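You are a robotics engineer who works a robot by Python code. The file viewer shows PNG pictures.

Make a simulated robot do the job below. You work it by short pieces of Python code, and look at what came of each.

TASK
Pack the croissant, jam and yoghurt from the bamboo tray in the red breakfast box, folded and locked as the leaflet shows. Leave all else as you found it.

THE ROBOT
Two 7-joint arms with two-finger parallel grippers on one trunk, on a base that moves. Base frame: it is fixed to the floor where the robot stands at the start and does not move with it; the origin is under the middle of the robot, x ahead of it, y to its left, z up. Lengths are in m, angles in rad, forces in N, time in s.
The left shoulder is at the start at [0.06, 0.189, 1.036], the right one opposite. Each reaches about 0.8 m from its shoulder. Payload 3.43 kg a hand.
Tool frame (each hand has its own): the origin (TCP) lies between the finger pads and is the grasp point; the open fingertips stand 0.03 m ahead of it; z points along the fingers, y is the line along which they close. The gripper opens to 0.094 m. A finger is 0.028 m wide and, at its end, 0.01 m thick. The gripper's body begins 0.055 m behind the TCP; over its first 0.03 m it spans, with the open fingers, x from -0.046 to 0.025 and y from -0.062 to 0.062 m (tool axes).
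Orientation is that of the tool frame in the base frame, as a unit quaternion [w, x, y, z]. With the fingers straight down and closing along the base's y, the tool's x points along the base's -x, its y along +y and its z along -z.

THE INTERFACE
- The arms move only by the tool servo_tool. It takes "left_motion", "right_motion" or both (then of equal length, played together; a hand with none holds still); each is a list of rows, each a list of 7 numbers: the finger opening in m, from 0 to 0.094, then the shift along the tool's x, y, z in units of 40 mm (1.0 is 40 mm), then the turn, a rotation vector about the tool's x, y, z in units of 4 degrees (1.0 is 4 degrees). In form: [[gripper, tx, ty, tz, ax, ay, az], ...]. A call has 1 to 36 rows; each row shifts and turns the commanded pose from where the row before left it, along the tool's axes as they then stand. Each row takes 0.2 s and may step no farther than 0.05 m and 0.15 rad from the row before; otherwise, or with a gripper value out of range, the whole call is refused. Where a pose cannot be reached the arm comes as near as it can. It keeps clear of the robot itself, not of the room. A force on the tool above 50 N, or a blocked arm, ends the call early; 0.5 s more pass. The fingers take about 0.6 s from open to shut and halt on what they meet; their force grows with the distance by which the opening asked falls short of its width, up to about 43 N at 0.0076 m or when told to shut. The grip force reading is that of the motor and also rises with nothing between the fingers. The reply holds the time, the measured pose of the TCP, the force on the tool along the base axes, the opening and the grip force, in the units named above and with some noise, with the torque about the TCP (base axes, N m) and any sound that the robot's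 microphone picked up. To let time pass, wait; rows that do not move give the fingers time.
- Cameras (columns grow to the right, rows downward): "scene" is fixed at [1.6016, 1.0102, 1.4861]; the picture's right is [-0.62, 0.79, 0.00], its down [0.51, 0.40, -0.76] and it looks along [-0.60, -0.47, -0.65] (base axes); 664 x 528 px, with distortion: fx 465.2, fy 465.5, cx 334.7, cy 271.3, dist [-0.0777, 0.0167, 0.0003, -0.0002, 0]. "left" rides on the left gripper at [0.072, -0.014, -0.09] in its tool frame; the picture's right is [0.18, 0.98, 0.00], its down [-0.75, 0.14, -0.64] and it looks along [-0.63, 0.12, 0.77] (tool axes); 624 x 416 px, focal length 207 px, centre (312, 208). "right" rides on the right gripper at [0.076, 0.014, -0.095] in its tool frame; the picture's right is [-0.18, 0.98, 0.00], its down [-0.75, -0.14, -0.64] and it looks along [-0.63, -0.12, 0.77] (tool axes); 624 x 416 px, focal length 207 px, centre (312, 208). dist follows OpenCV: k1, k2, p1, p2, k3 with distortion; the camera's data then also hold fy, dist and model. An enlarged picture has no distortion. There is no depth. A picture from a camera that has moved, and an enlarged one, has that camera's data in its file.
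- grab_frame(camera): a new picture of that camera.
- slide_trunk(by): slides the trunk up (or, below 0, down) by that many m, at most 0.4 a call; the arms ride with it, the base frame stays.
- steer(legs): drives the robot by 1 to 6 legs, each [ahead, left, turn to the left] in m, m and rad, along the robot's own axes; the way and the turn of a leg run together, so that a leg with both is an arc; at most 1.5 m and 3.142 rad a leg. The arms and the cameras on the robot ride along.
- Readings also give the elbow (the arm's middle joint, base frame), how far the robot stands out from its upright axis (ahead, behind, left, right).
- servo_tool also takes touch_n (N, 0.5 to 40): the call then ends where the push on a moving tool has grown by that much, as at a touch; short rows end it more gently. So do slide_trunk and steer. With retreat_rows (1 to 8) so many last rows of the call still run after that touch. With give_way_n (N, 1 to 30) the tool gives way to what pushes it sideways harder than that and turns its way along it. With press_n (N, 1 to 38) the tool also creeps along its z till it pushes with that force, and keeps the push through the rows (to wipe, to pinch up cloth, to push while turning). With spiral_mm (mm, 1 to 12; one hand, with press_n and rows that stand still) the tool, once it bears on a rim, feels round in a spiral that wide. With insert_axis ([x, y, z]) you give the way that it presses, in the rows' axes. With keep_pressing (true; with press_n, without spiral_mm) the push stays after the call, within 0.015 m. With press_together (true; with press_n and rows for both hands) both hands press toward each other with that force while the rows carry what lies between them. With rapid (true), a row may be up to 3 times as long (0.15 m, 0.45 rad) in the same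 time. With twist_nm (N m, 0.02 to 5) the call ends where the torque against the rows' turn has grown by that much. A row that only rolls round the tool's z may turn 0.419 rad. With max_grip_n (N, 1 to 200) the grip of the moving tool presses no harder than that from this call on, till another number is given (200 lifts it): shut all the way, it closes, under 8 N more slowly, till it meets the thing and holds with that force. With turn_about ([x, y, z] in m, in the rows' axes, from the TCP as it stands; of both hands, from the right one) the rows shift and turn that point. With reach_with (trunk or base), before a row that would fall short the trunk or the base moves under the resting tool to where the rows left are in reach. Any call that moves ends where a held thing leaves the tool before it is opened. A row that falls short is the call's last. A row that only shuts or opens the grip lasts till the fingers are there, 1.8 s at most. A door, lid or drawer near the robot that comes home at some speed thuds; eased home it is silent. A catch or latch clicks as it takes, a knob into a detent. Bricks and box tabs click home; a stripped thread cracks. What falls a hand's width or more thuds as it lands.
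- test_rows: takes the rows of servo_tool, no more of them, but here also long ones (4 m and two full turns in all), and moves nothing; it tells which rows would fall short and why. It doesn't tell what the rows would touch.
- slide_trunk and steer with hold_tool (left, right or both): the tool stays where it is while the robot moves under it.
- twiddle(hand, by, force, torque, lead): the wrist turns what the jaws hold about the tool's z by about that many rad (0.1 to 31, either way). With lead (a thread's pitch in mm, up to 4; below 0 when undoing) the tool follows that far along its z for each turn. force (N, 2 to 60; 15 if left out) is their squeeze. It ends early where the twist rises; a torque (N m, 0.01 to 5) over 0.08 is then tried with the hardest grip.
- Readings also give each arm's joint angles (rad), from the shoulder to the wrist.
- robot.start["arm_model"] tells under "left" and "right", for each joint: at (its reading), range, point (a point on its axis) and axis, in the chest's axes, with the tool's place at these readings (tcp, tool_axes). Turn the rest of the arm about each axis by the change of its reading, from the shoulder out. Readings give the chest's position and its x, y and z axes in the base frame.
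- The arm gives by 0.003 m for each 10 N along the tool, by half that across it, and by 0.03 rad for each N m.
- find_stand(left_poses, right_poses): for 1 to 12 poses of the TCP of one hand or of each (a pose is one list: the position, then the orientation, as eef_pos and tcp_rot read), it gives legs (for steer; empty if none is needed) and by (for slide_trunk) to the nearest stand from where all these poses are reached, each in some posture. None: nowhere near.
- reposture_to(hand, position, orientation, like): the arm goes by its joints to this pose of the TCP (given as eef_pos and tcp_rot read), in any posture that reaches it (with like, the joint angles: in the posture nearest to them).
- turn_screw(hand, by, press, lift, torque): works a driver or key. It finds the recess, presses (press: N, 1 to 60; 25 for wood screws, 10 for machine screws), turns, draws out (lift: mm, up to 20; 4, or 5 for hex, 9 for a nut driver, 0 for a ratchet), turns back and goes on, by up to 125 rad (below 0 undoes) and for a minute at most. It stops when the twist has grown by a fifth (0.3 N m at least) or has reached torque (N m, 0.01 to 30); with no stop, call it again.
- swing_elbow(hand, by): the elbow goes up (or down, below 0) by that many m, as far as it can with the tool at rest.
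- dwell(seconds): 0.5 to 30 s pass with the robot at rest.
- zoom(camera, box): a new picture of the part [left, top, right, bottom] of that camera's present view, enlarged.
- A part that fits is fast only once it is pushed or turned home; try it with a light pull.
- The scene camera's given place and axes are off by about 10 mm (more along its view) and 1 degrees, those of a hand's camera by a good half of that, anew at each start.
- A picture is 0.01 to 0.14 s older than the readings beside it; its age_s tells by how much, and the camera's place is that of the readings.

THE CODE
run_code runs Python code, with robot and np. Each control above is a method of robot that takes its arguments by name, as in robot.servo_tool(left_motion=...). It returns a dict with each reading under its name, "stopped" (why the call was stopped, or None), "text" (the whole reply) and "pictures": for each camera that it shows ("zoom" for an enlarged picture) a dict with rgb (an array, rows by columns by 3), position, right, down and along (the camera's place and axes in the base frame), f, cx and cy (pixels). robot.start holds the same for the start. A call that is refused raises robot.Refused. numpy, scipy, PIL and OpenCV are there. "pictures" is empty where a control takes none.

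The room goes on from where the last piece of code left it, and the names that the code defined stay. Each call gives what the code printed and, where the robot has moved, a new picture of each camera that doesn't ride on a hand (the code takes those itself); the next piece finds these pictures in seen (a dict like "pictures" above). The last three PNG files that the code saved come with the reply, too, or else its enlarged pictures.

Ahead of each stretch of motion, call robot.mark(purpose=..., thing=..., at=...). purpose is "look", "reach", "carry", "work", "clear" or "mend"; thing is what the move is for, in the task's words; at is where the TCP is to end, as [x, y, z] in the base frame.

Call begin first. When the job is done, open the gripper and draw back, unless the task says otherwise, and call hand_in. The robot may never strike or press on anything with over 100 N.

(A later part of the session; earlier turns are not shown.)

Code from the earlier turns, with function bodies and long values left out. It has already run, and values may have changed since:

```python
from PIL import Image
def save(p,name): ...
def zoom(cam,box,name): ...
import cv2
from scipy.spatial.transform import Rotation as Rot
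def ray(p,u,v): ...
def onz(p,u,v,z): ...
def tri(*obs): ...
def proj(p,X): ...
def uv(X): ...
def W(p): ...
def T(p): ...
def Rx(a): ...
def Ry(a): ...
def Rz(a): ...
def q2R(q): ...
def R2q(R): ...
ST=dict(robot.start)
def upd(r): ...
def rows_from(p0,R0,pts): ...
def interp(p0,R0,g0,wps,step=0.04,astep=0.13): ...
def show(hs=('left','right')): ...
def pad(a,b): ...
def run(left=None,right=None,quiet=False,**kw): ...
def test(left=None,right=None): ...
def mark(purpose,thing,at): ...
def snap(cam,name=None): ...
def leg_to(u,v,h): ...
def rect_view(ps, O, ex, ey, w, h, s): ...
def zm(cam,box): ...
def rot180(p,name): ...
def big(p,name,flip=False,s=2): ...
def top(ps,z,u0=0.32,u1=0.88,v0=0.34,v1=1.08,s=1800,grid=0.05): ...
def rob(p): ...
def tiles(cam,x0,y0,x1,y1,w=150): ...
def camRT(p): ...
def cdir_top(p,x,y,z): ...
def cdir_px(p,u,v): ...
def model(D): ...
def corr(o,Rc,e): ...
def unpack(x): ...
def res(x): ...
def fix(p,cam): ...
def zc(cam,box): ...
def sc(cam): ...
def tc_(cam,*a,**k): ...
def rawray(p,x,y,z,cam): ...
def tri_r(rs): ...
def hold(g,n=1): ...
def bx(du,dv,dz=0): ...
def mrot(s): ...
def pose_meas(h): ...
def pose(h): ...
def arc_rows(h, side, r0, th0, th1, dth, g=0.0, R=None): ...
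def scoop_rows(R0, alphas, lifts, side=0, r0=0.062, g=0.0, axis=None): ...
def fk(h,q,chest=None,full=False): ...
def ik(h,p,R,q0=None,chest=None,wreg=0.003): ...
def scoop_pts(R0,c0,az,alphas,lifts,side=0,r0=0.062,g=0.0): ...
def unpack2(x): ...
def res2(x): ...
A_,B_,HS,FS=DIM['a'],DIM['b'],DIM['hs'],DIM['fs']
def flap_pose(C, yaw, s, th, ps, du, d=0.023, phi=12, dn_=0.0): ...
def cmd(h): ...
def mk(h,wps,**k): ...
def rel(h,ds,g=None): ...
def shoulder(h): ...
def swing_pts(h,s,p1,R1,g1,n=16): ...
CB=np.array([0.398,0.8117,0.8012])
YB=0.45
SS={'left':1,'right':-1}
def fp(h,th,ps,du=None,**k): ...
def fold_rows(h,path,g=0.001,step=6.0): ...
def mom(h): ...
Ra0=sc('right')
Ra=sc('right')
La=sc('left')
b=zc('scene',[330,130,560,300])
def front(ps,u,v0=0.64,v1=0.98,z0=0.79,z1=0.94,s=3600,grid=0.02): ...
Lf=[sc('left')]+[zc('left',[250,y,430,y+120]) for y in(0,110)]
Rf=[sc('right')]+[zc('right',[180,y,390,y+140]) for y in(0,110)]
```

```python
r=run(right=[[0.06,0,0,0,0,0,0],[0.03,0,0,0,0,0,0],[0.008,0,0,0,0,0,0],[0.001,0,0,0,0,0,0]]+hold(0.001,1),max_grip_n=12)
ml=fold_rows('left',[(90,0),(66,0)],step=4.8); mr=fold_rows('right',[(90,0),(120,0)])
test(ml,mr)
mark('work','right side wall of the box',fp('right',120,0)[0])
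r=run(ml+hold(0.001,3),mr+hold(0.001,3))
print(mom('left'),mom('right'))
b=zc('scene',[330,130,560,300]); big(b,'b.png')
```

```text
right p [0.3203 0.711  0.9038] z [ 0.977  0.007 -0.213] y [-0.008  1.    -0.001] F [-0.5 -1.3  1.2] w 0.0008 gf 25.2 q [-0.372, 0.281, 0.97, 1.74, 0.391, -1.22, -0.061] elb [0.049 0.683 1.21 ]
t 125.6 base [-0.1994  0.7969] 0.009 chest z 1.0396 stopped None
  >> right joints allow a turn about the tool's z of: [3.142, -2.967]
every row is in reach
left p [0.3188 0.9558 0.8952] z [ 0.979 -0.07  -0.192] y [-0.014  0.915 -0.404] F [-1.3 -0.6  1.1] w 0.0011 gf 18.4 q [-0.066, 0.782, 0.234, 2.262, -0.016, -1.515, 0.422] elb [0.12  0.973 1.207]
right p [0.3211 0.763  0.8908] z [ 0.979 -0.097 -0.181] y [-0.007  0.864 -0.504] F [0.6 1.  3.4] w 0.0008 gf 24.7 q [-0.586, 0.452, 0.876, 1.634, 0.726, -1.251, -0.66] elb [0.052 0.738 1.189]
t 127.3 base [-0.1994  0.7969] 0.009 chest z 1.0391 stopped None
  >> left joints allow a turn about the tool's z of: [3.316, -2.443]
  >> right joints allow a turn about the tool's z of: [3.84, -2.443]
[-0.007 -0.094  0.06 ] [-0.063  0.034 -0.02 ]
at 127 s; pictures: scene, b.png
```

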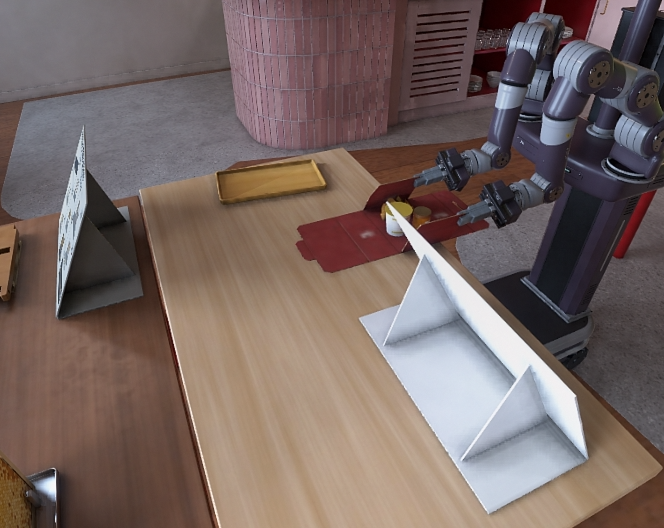

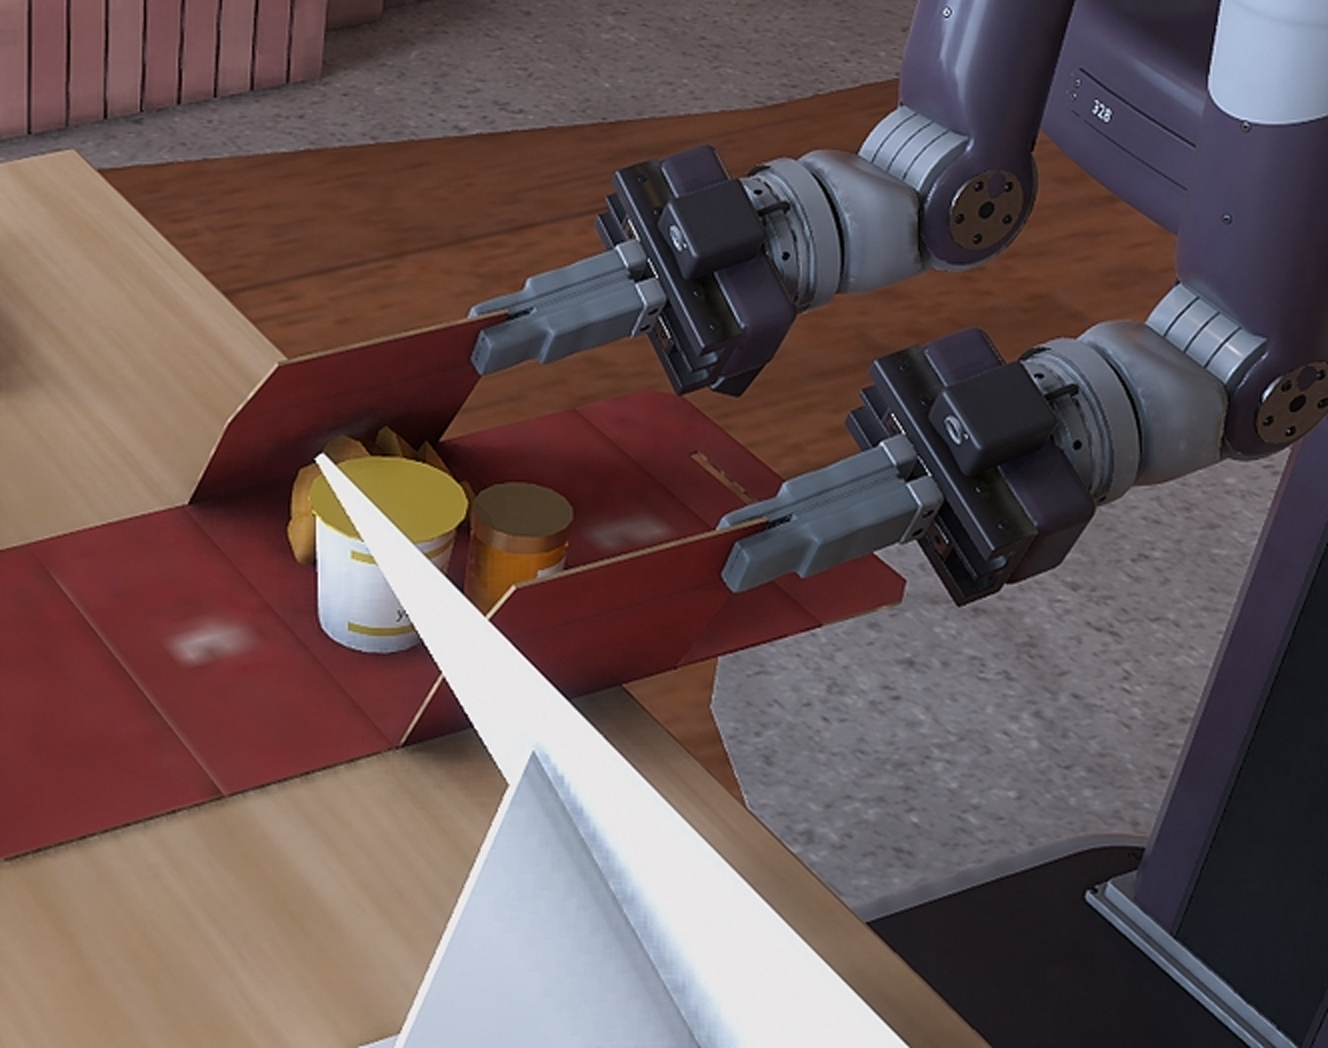

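```python
ml=fold_rows('left',[(66,0),(90,0)],step=4.8); mr=fold_rows('right',[(120,0),(90,0)])
mr[-1][0]=0.02
r=run(ml,mr+hold(0.05,1))
Rf=[sc('right')]+[zc('right',[180,y,390,y+140]) for y in(0,110)]
Image.fromarray(front(Rf,0.331,0.63,0.80,0.79,0.94,6000,0.01)).save('a.png')
```

```text
left p [0.3206 0.9106 0.9039] z [ 0.977  0.008 -0.211] y [-0.007  1.     0.005] F [-1.5  0.8  3.2] w 0.0011 gf 18.4 q [-0.286, 0.749, 0.209, 2.25, 0.281, -1.422, 0.016] elb [0.104 0.914 1.219]
right p [0.3202 0.7104 0.9021] z [ 0.977  0.001 -0.214] y [-0.     1.     0.003] F [ 1.   0.3 -0.3] w 0.0498 gf 0.2 q [-0.372, 0.281, 0.974, 1.738, 0.394, -1.218, -0.056] elb [0.048 0.682 1.209]
t 128.9 base [-0.1995  0.7969] 0.009 chest z 1.0408 stopped None
  >> left joints allow a turn about the tool's z of: [2.967, -2.967]
  >> right joints allow a turn about the tool's z of: [3.142, -2.967]
at 129 s; pictures: scene, a.png
```

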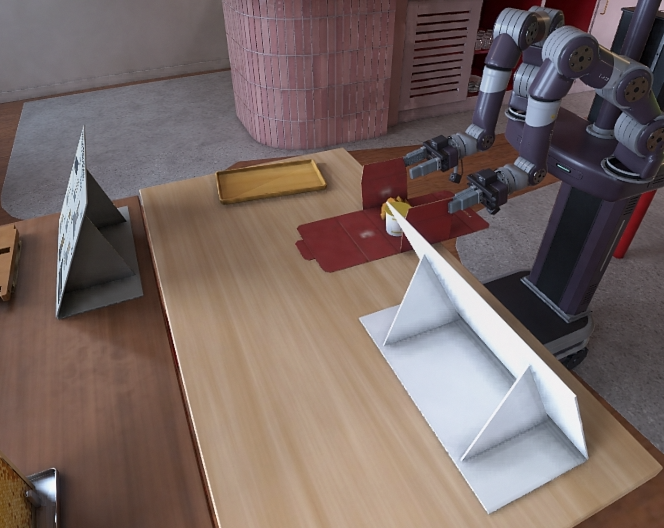

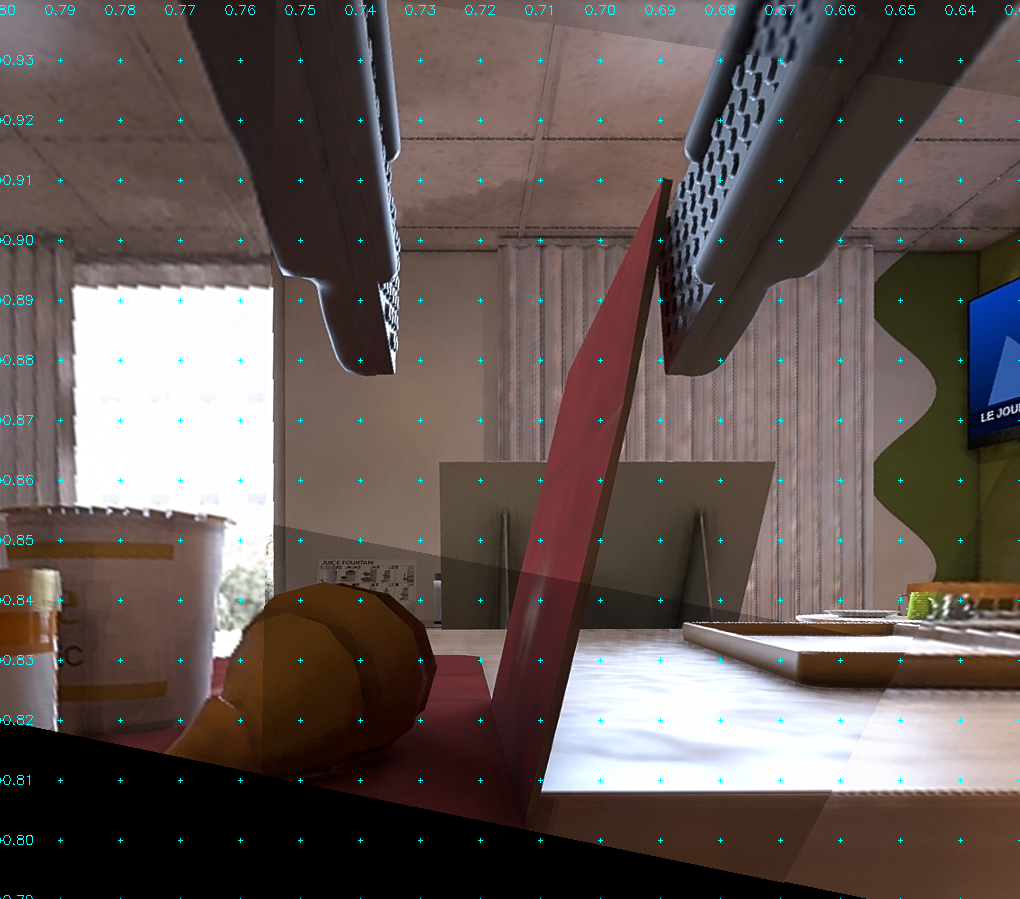

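```python
r=run(right=hold(0.094,1)+hold(0.094,3))
Rf=[sc('right')]+[zc('right',[180,y,390,y+140]) for y in(0,110)]
Image.fromarray(front(Rf,0.331,0.63,0.80,0.79,0.94,6000,0.01)).save('a.png'); print(mom('right'))
```

```text
right p [0.3193 0.7117 0.902 ] z [ 0.977  0.004 -0.213] y [-0.004  1.     0.002] F [-0.7 -0.5 -0.4] w 0.094 gf 0.1 q [-0.374, 0.279, 0.974, 1.738, 0.394, -1.22, -0.058] elb [0.048 0.682 1.209]
t 130.0 base [-0.1994  0.7969] 0.009 chest z 1.0408 stopped None
  >> right joints allow a turn about the tool's z of: [3.142, -2.967]
[ 0.005 -0.031 -0.01 ]
at 130 s; pictures: scene, a.png
```

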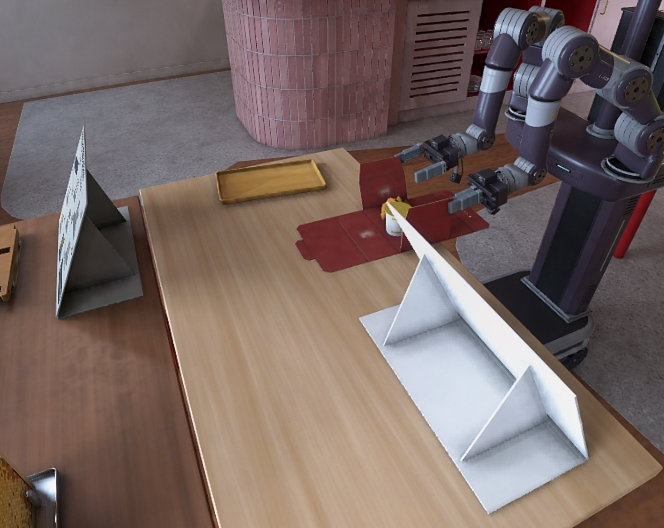

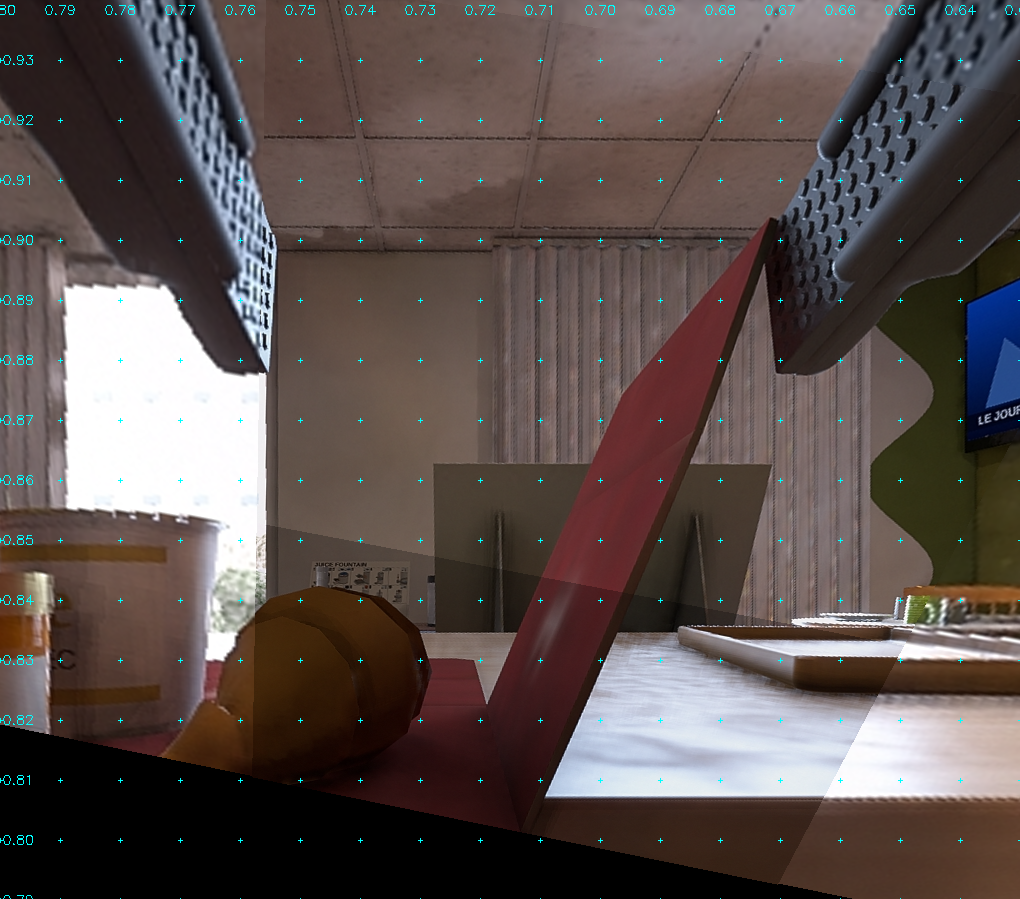

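```python
mark('look','right side wall of the box',fp('right',55,0)[0])
mr=fold_rows('right',[(90,0),(55,0)],g=0.05,step=5)
for i,g in enumerate([0.08,0.07,0.06]): mr[i][0]=g
r=run(right=mr+hold(0.05,2))
Rf=[sc('right')]+[zc('right',[180,y,440,y+170]) for y in(0,110)]
Image.fromarray(front(Rf,0.331,0.58,0.76,0.79,0.94,6000,0.01)).save('a.png'); print(mom('right'))
```

```text
right p [0.3214 0.6531 0.8842] z [ 0.976  0.126 -0.177] y [-0.001  0.819  0.574] F [0.9 0.2 0.8] w 0.0611 gf 0.0 q [-0.07, 0.3, 1.07, 1.707, -0.051, -1.33, 0.627] elb [0.069 0.623 1.19 ]
t 132.3 base [-0.1994  0.7969] 0.009 chest z 1.0408 stopped None
  >> right joints allow a turn about the tool's z of: [2.269, -3.491]
[-0.018 -0.009  0.   ]
at 133 s; pictures: scene, a.png
```

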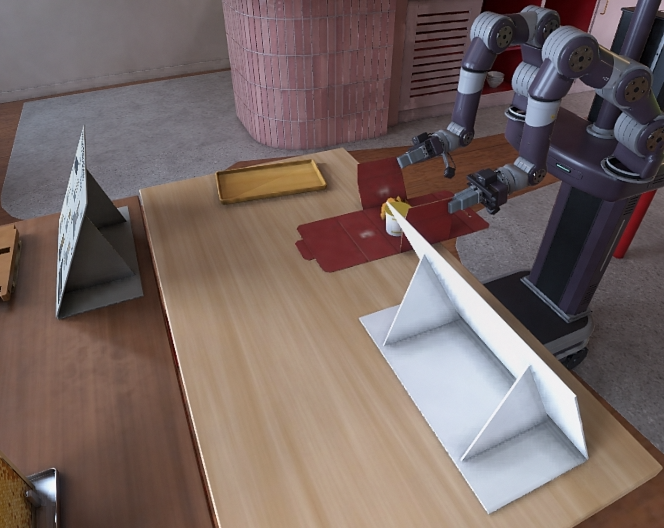

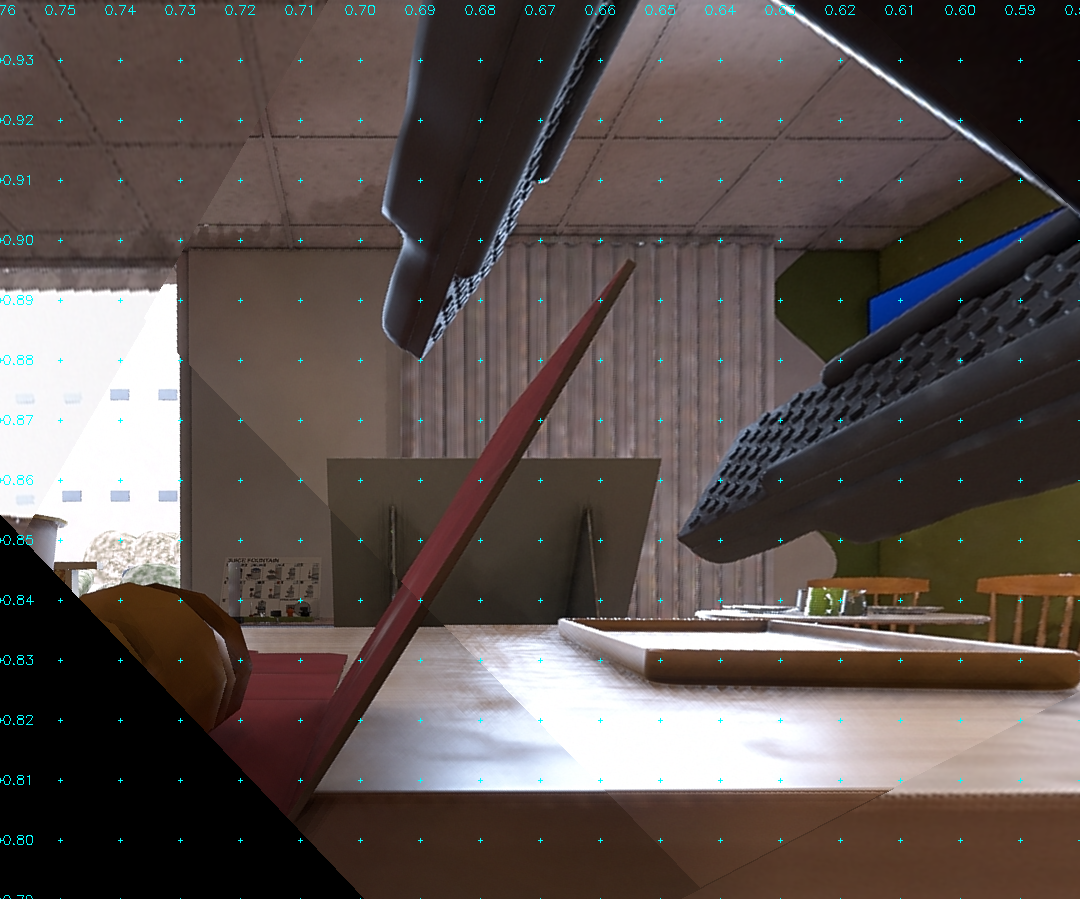

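```python
mark('work','left side wall of the box',fp('left',122,0)[0])
r=run(left=fold_rows('left',[(90,0),(122,0)])+hold(0.001,3)); print(mom('left'))
def hinge_moment(h):
    p,R=pose_meas(h); F=T(ST[h+'_contact_force']); M=T(ST[h+'_moment']); hp=CB+Rz(YB)@np.array([0,SS[h]*B_,0])
    return (M+np.cross(p-hp,F))[0]
for i in range(4):
    upd(robot.dwell(seconds=3)); print(ST['t'],T(ST['left_contact_force']).round(2),mom('left'),round(hinge_moment('left'),3))
b=zc('scene',[330,130,560,300]); big(b,'b.png')
```

```text
left p [0.3218 0.8587 0.8882] z [ 0.976  0.119 -0.18 ] y [-0.004  0.846  0.533] F [ 0.8  0.3 -0.8] w 0.0011 gf 18.3 q [-0.529, 0.855, 0.182, 2.119, 0.641, -1.403, -0.564] elb [0.096 0.848 1.198]
t 134.8 base [-0.1994  0.7969] 0.009 chest z 1.0396 stopped None
  >> left joints allow a turn about the tool's z of: [2.443, -3.491]
[ 0.014 -0.026  0.03 ]
137.8 [-0.23  0.22  0.6 ] [0.018 0.009 0.   ] -0.033
140.8 [ 0.19 -0.58 -0.3 ] [0.035 0.019 0.03 ] 0.101
143.8 [ 0.14 -0.26  0.  ] [ 0.014 -0.026  0.04 ] 0.037
146.8 [-0.51  0.75 -0.3 ] [ 0.027 -0.008  0.01 ] -0.021
at 147 s; pictures: scene, b.png
```

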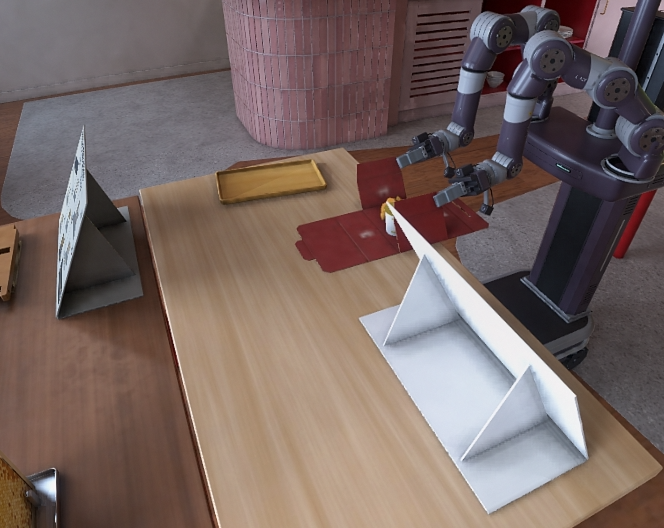

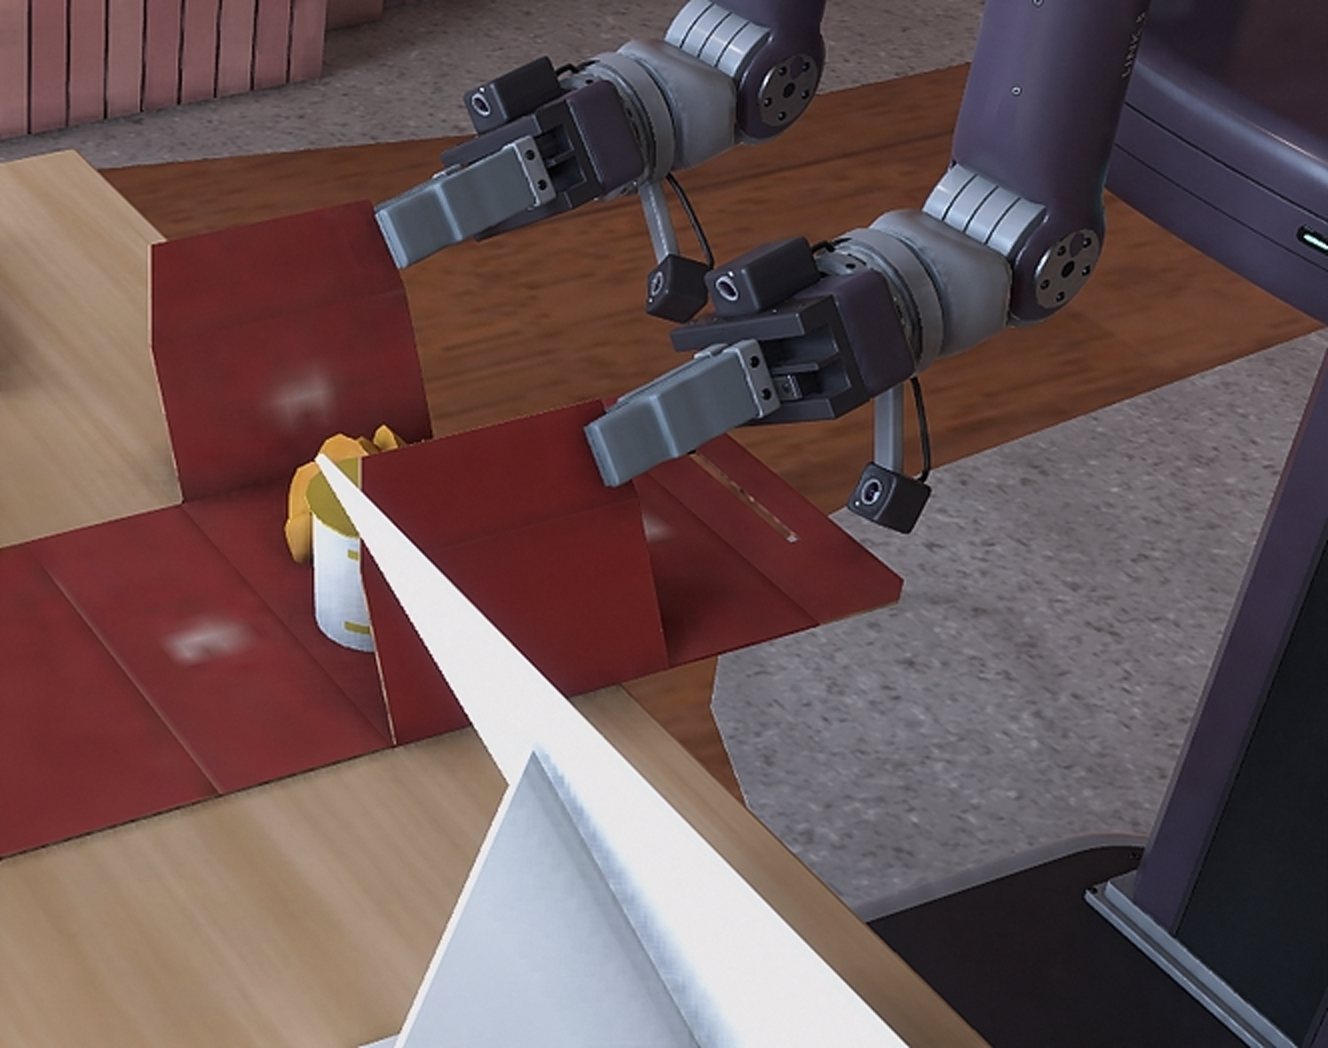

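```python
ml=fold_rows('left',[(122,0),(68,0)],step=6)
ml[-2][0]=0.03; ml[-1][0]=0.06
r=run(left=ml+hold(0.06,2))
Lf=[sc('left')]+[zc('left',[190,y,450,y+170]) for y in(0,110)]
Rf=[sc('right')]+[zc('right',[180,y,440,y+170]) for y in(0,110)]
Image.fromarray(np.hstack([front(Lf,0.329,0.88,1.01,0.79,0.94,5000,0.01),front(Rf,0.331,0.62,0.75,0.79,0.94,5000,0.01)])).save('a.png')
```

```text
left p [0.3187 0.9521 0.8961] z [ 0.978 -0.072 -0.198] y [-0.008  0.928 -0.373] F [0.4 0.  0.6] w 0.0603 gf 0.1 q [-0.08, 0.738, 0.291, 2.229, -0.002, -1.491, 0.391] elb [0.116 0.964 1.209]
t 149.2 base [-0.1994  0.7969] 0.009 chest z 1.0396 stopped None
  >> left joints allow a turn about the tool's z of: [3.316, -2.618]
at 149 s; pictures: scene, a.png
```

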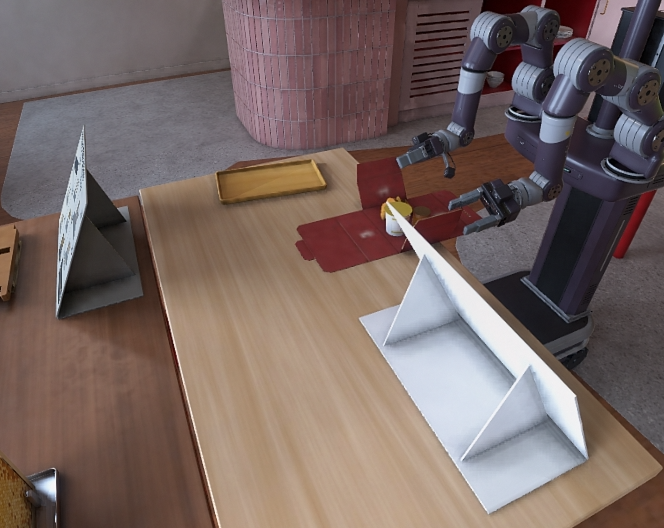

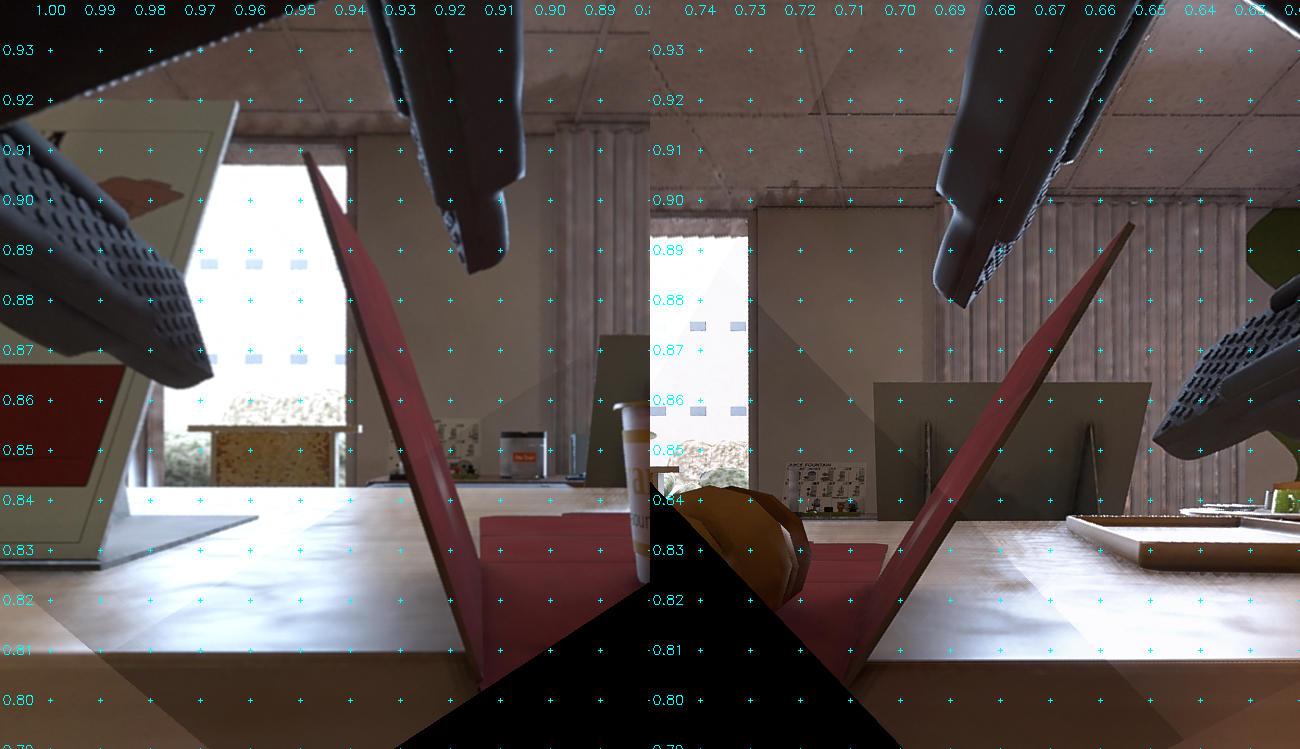

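```python
mark('work','right side wall of the box',fp('right',125,0)[0])
mr=fold_rows('right',[(55,0),(59,0)],g=0.03)
r=run(right=mr+hold(0.001,1),max_grip_n=12)
r=run(right=fold_rows('right',[(59,0),(125,0)],step=7)+hold(0.001,2))
b=zc('scene',[330,130,560,300]); big(b,'b.png'); save(sc('right'),'r.png')
upd(robot.dwell(seconds=28)); print(mom('right'),T(ST['right_contact_force']))
```

```text
right p [0.3203 0.6589 0.8878] z [ 0.976  0.115 -0.187] y [-0.002  0.858  0.514] F [0.5 0.6 0.4] w 0.0013 gf 14.5 q [-0.101, 0.286, 1.061, 1.719, -0.005, -1.309, 0.55] elb [0.066 0.629 1.191]
t 152.4 base [-0.1994  0.7969] 0.009 chest z 1.0396 stopped None
  >> right joints allow a turn about the tool's z of: [2.443, -3.491]
right p [0.3189 0.7706 0.8842] z [ 0.979 -0.117 -0.168] y [-0.002  0.815 -0.58 ] F [1.7 1.3 3. ] w 0.0013 gf 14.0 q [-0.62, 0.489, 0.873, 1.6, 0.777, -1.271, -0.754] elb [0.051 0.748 1.182]
t 154.9 base [-0.1994  0.7969] 0.009 chest z 1.0408 stopped None
  >> right joints allow a turn about the tool's z of: [4.014, -2.269]
[-0.066 -0.024  0.06 ] [-0.1523  0.7119  1.7   ]
at 183 s; pictures: scene, b.png, r.png
```

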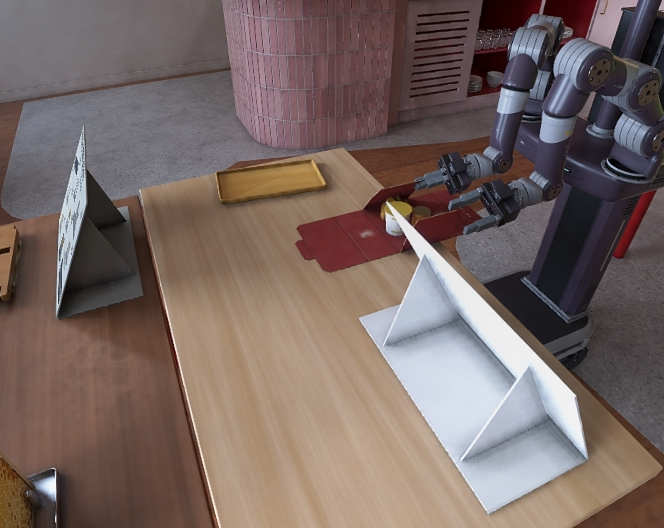

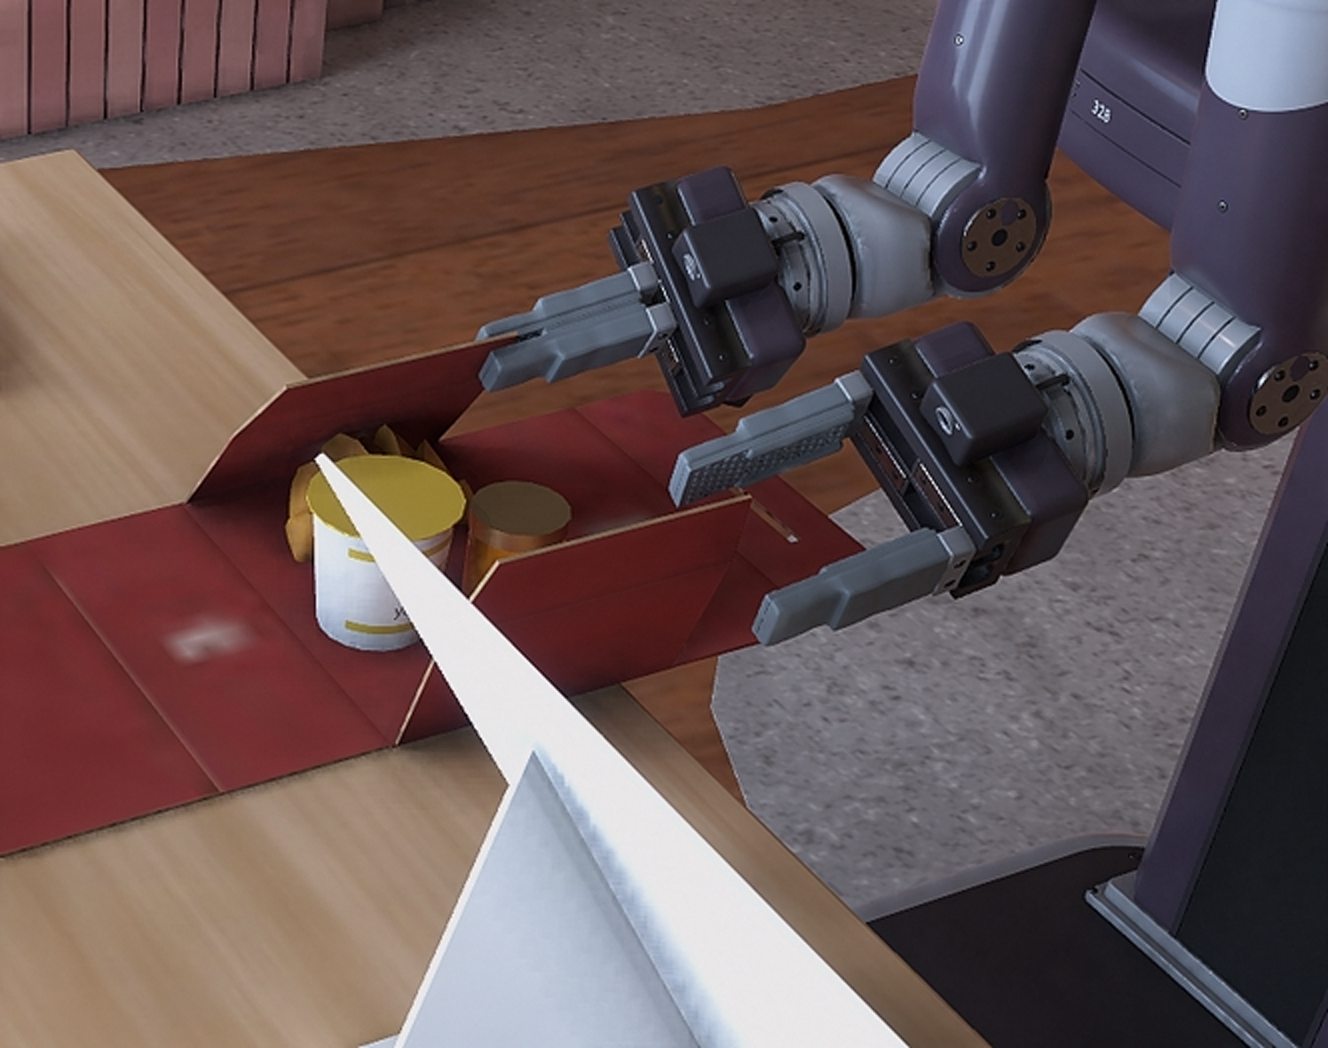

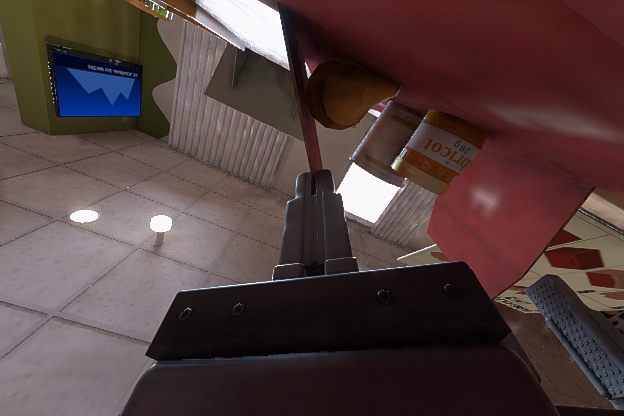

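```python
mr=fold_rows('right',[(125,0),(82,0)],step=6.2)
mr[-2][0]=0.03; mr[-1][0]=0.06
r=run(right=mr+hold(0.06,2))
def walls():
    Lf=[sc('left')]+[zc('left',[190,y,450,y+170]) for y in(0,110)]
    Rf=[sc('right')]+[zc('right',[180,y,440,y+170]) for y in(0,110)]
    Image.fromarray(np.hstack([front(Lf,0.329,0.85,0.98,0.79,0.94,5000,0.01),front(Rf,0.331,0.645,0.775,0.79,0.94,5000,0.01)])).save('a.png')
walls()
```

```text
right p [0.3215 0.6968 0.9013] z [ 0.977  0.033 -0.21 ] y [-0.004  0.99   0.14 ] F [ 0.   0.1 -0.4] w 0.0606 gf 0.0 q [-0.302, 0.258, 1.011, 1.735, 0.288, -1.229, 0.105] elb [0.053 0.669 1.206]
t 184.8 base [-0.1994  0.7969] 0.009 chest z 1.0408 stopped None
  >> right joints allow a turn about the tool's z of: [2.967, -3.142]
at 185 s; pictures: scene, a.png
```

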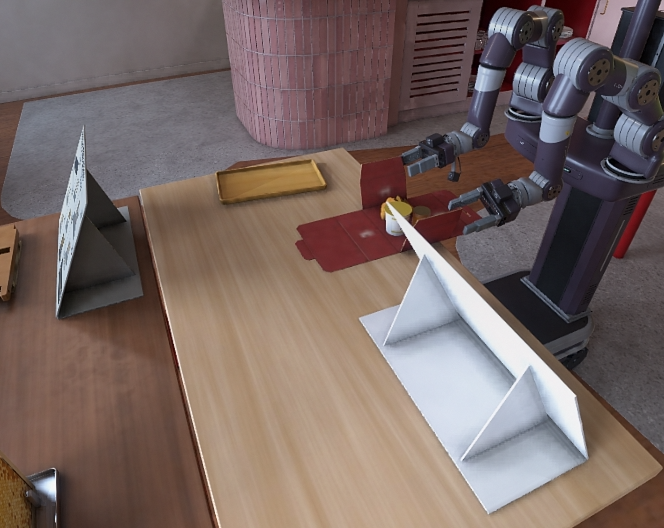

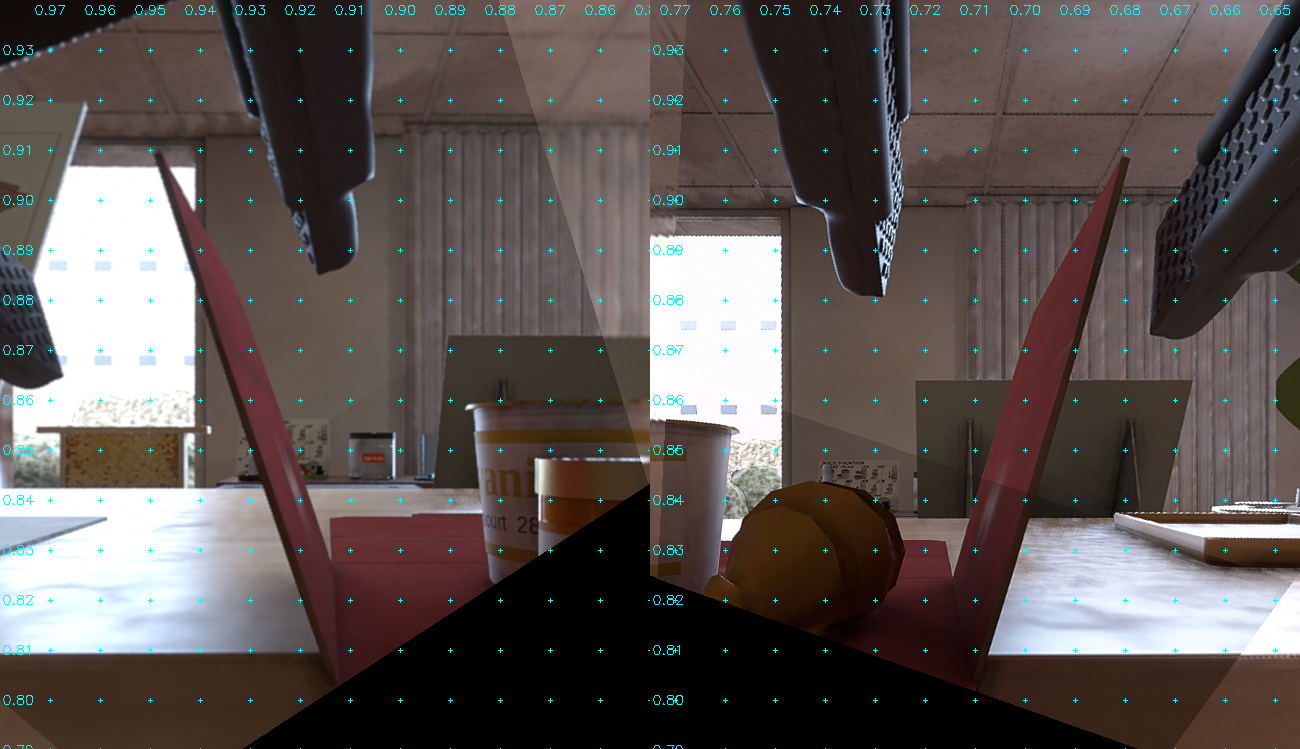

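```python
ml=fold_rows('left',[(68,0),(72,0)],g=0.03); mr=fold_rows('right',[(82,0),(74,0)],g=0.03,step=8)
path=[(73,0),(70,60),(60,122)]
fl=fold_rows('left',[(72,0)]+path[1:],step=7); fr=fold_rows('right',[(74,0)]+path[1:],step=7)
test(ml+fl,mr+fr)
mark('work','side flaps of the box',fp('right',60,122)[0])
r=run(ml+hold(0.001,1),mr+hold(0.001,1),max_grip_n=12)
r=run(fl[:-3],fr[:-3])
b=zc('scene',[330,130,560,300]); big(b,'b.png')
Image.fromarray(np.vstack([sc('left')['rgb'],sc('right')['rgb']]).astype(np.uint8)).save('a.png'); print(mom('left'),mom('right'))
```

```text
every row is in reach
left p [0.3204 0.9457 0.8987] z [ 0.977 -0.057 -0.204] y [-0.009  0.951 -0.309] F [-0.6  0.3  0.5] w 0.0006 gf 43.2 q [-0.115, 0.726, 0.291, 2.234, 0.047, -1.475, 0.328] elb [0.112 0.958 1.213]
right p [0.3208 0.6831 0.8981] z [ 0.976  0.065 -0.208] y [-0.005  0.962  0.274] F [-0.1  0.4 -0.5] w 0.0006 gf 43.4 q [-0.229, 0.25, 1.035, 1.74, 0.178, -1.248, 0.262] elb [0.058 0.653 1.206]
t 189.1 base [-0.1994  0.7969] 0.009 chest z 1.0404 stopped None
  >> left joints allow a turn about the tool's z of: [3.316, -2.618]
  >> right joints allow a turn about the tool's z of: [2.618, -3.142]
left p [0.3202 0.919  0.8775] z [ 0.975  0.214 -0.052] y [-0.006  0.262  0.965] F [1.9 1.3 3.6] w 0.0006 gf 43.1 q [-0.403, 0.916, 0.3, 2.058, 0.611, -1.628, -1.232] elb [0.12  0.874 1.162]
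right p [0.32   0.7038 0.8754] z [ 0.979 -0.198 -0.053] y [-0.     0.255 -0.967] F [-0.2 -2.2  5.4] w 0.0006 gf 43.6 q [-0.482, 0.564, 0.918, 1.609, 0.693, -1.48, -1.349] elb [0.076 0.721 1.156]
t 193.0 base [-0.1994  0.7969] 0.009 chest z 1.0409 stopped None
  >> left joints allow a turn about the tool's z of: [1.745, -4.189]
  >> right joints allow a turn about the tool's z of: [4.538, -1.745]
[ 0.059 -0.048  0.18 ] [-0.113 -0.128 -0.14 ]
at 193 s; pictures: scene, b.png, a.png
```

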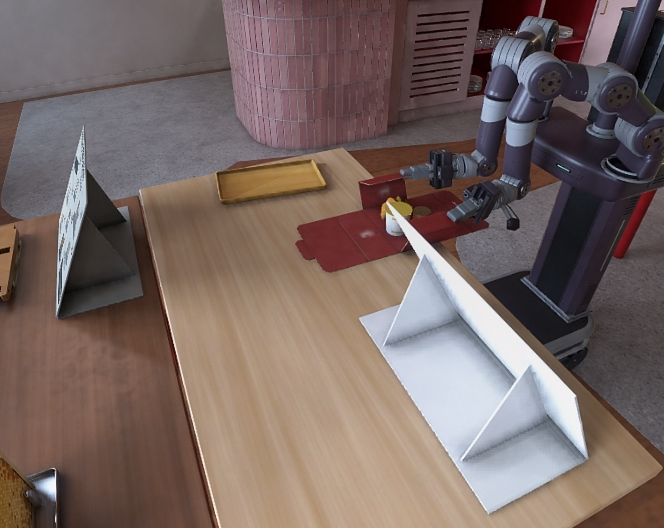

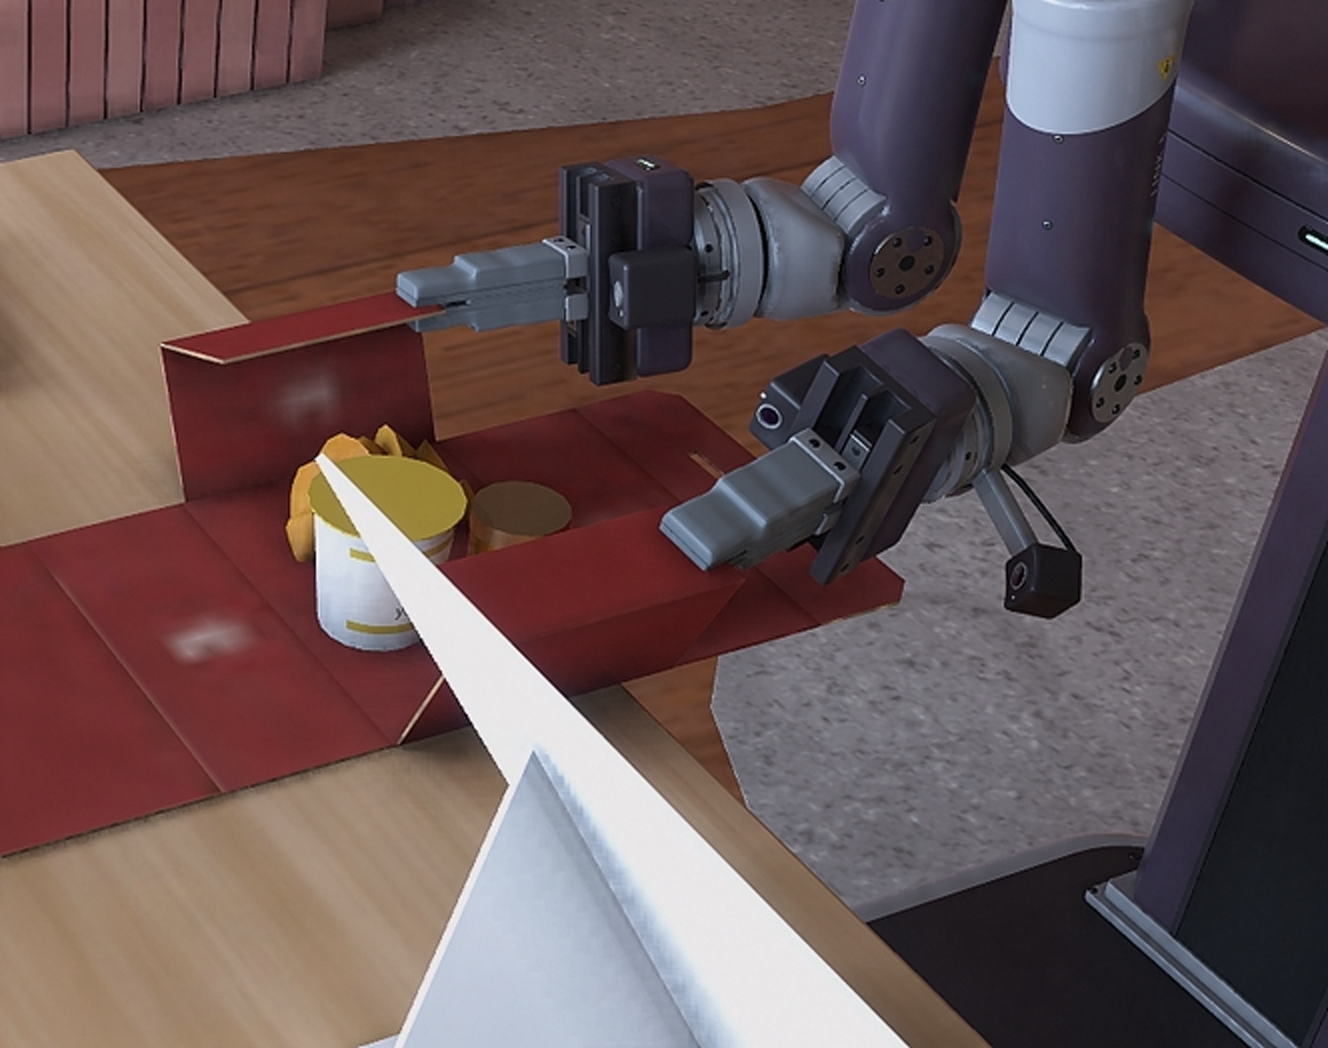

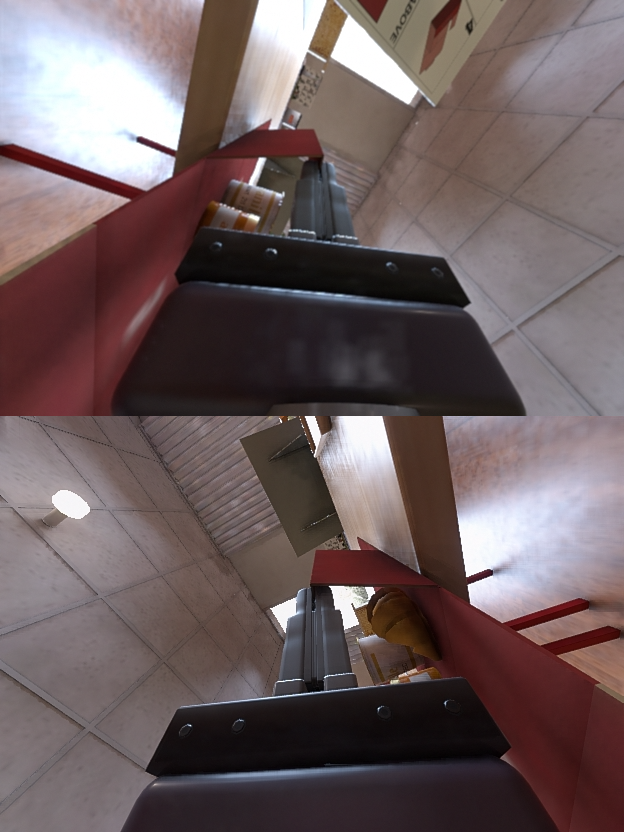

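```python
def addworld(h,rows,d):
    # spread a small extra world shift over the rows (first order)
    p,R=pose(h); out=[]
    for r_ in rows:
        r_=list(r_); e=R.T@np.array(d)/len(rows)/0.04
        for i in range(3): r_[1+i]+=float(e[i])
        R=R@Rot.from_rotvec(np.array(r_[4:])*np.radians(4)).as_matrix(); out.append(r_)
    return out
r=run(addworld('left',fl[-3:],[0,0,0.0007])+hold(0.001,2),addworld('right',fr[-3:],[0,0,0.001])+hold(0.001,2))
print(mom('left'),mom('right'))
a=zc('left',[200,100,380,220]); b=zc('right',[270,100,450,220])
Image.fromarray(np.vstack([a['rgb'],b['rgb']]).astype(np.uint8)).save('a.png')
upd(robot.dwell(seconds=10)); show(); print(mom('left'),mom('right'))
```

```text
left p [0.3208 0.9226 0.8662] z [0.975 0.223 0.012] y [-0.003 -0.04   0.999] F [0.9 0.6 1.9] w 0.0006 gf 42.9 q [-0.398, 0.993, 0.311, 2.004, 0.62, -1.719, -1.511] elb [0.128 0.872 1.139]
right p [0.3203 0.7015 0.864 ] z [ 0.979 -0.206  0.015] y [ 0.006 -0.044 -0.999] F [-0.8 -1.5  6.8] w 0.0006 gf 42.7 q [-0.478, 0.656, 0.908, 1.566, 0.695, -1.576, -1.62] elb [0.083 0.725 1.134]
t 194.1 base [-0.1994  0.7969] 0.009 chest z 1.0409 stopped None
  >> left joints allow a turn about the tool's z of: [1.396, -4.538]
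  >> right joints allow a turn about the tool's z of: [4.712, -1.396]
[ 0.016 -0.094  0.27 ] [-0.06  -0.122 -0.28 ]
left p [0.3207 0.9228 0.8664] z [0.975 0.222 0.012] y [-0.003 -0.041  0.999] F [0.3 0.9 3.8] w 0.0006 gf 42.3 q [-0.396, 0.993, 0.311, 2.005, 0.618, -1.719, -1.513] elb [0.131 0.872 1.139]
right p [0.3202 0.7017 0.8638] z [ 0.979 -0.204  0.013] y [ 0.004 -0.043 -0.999] F [-0.1 -1.7  6.1] w 0.0006 gf 43.5 q [-0.478, 0.654, 0.908, 1.567, 0.693, -1.574, -1.62] elb [0.083 0.725 1.134]
t 204.1 base [-0.1994  0.7969] 0.009 chest z 1.0408 stopped None
[ 0.078 -0.061  0.22 ] [-0.033 -0.108 -0.17 ]
at 204 s; pictures: scene, a.png
```

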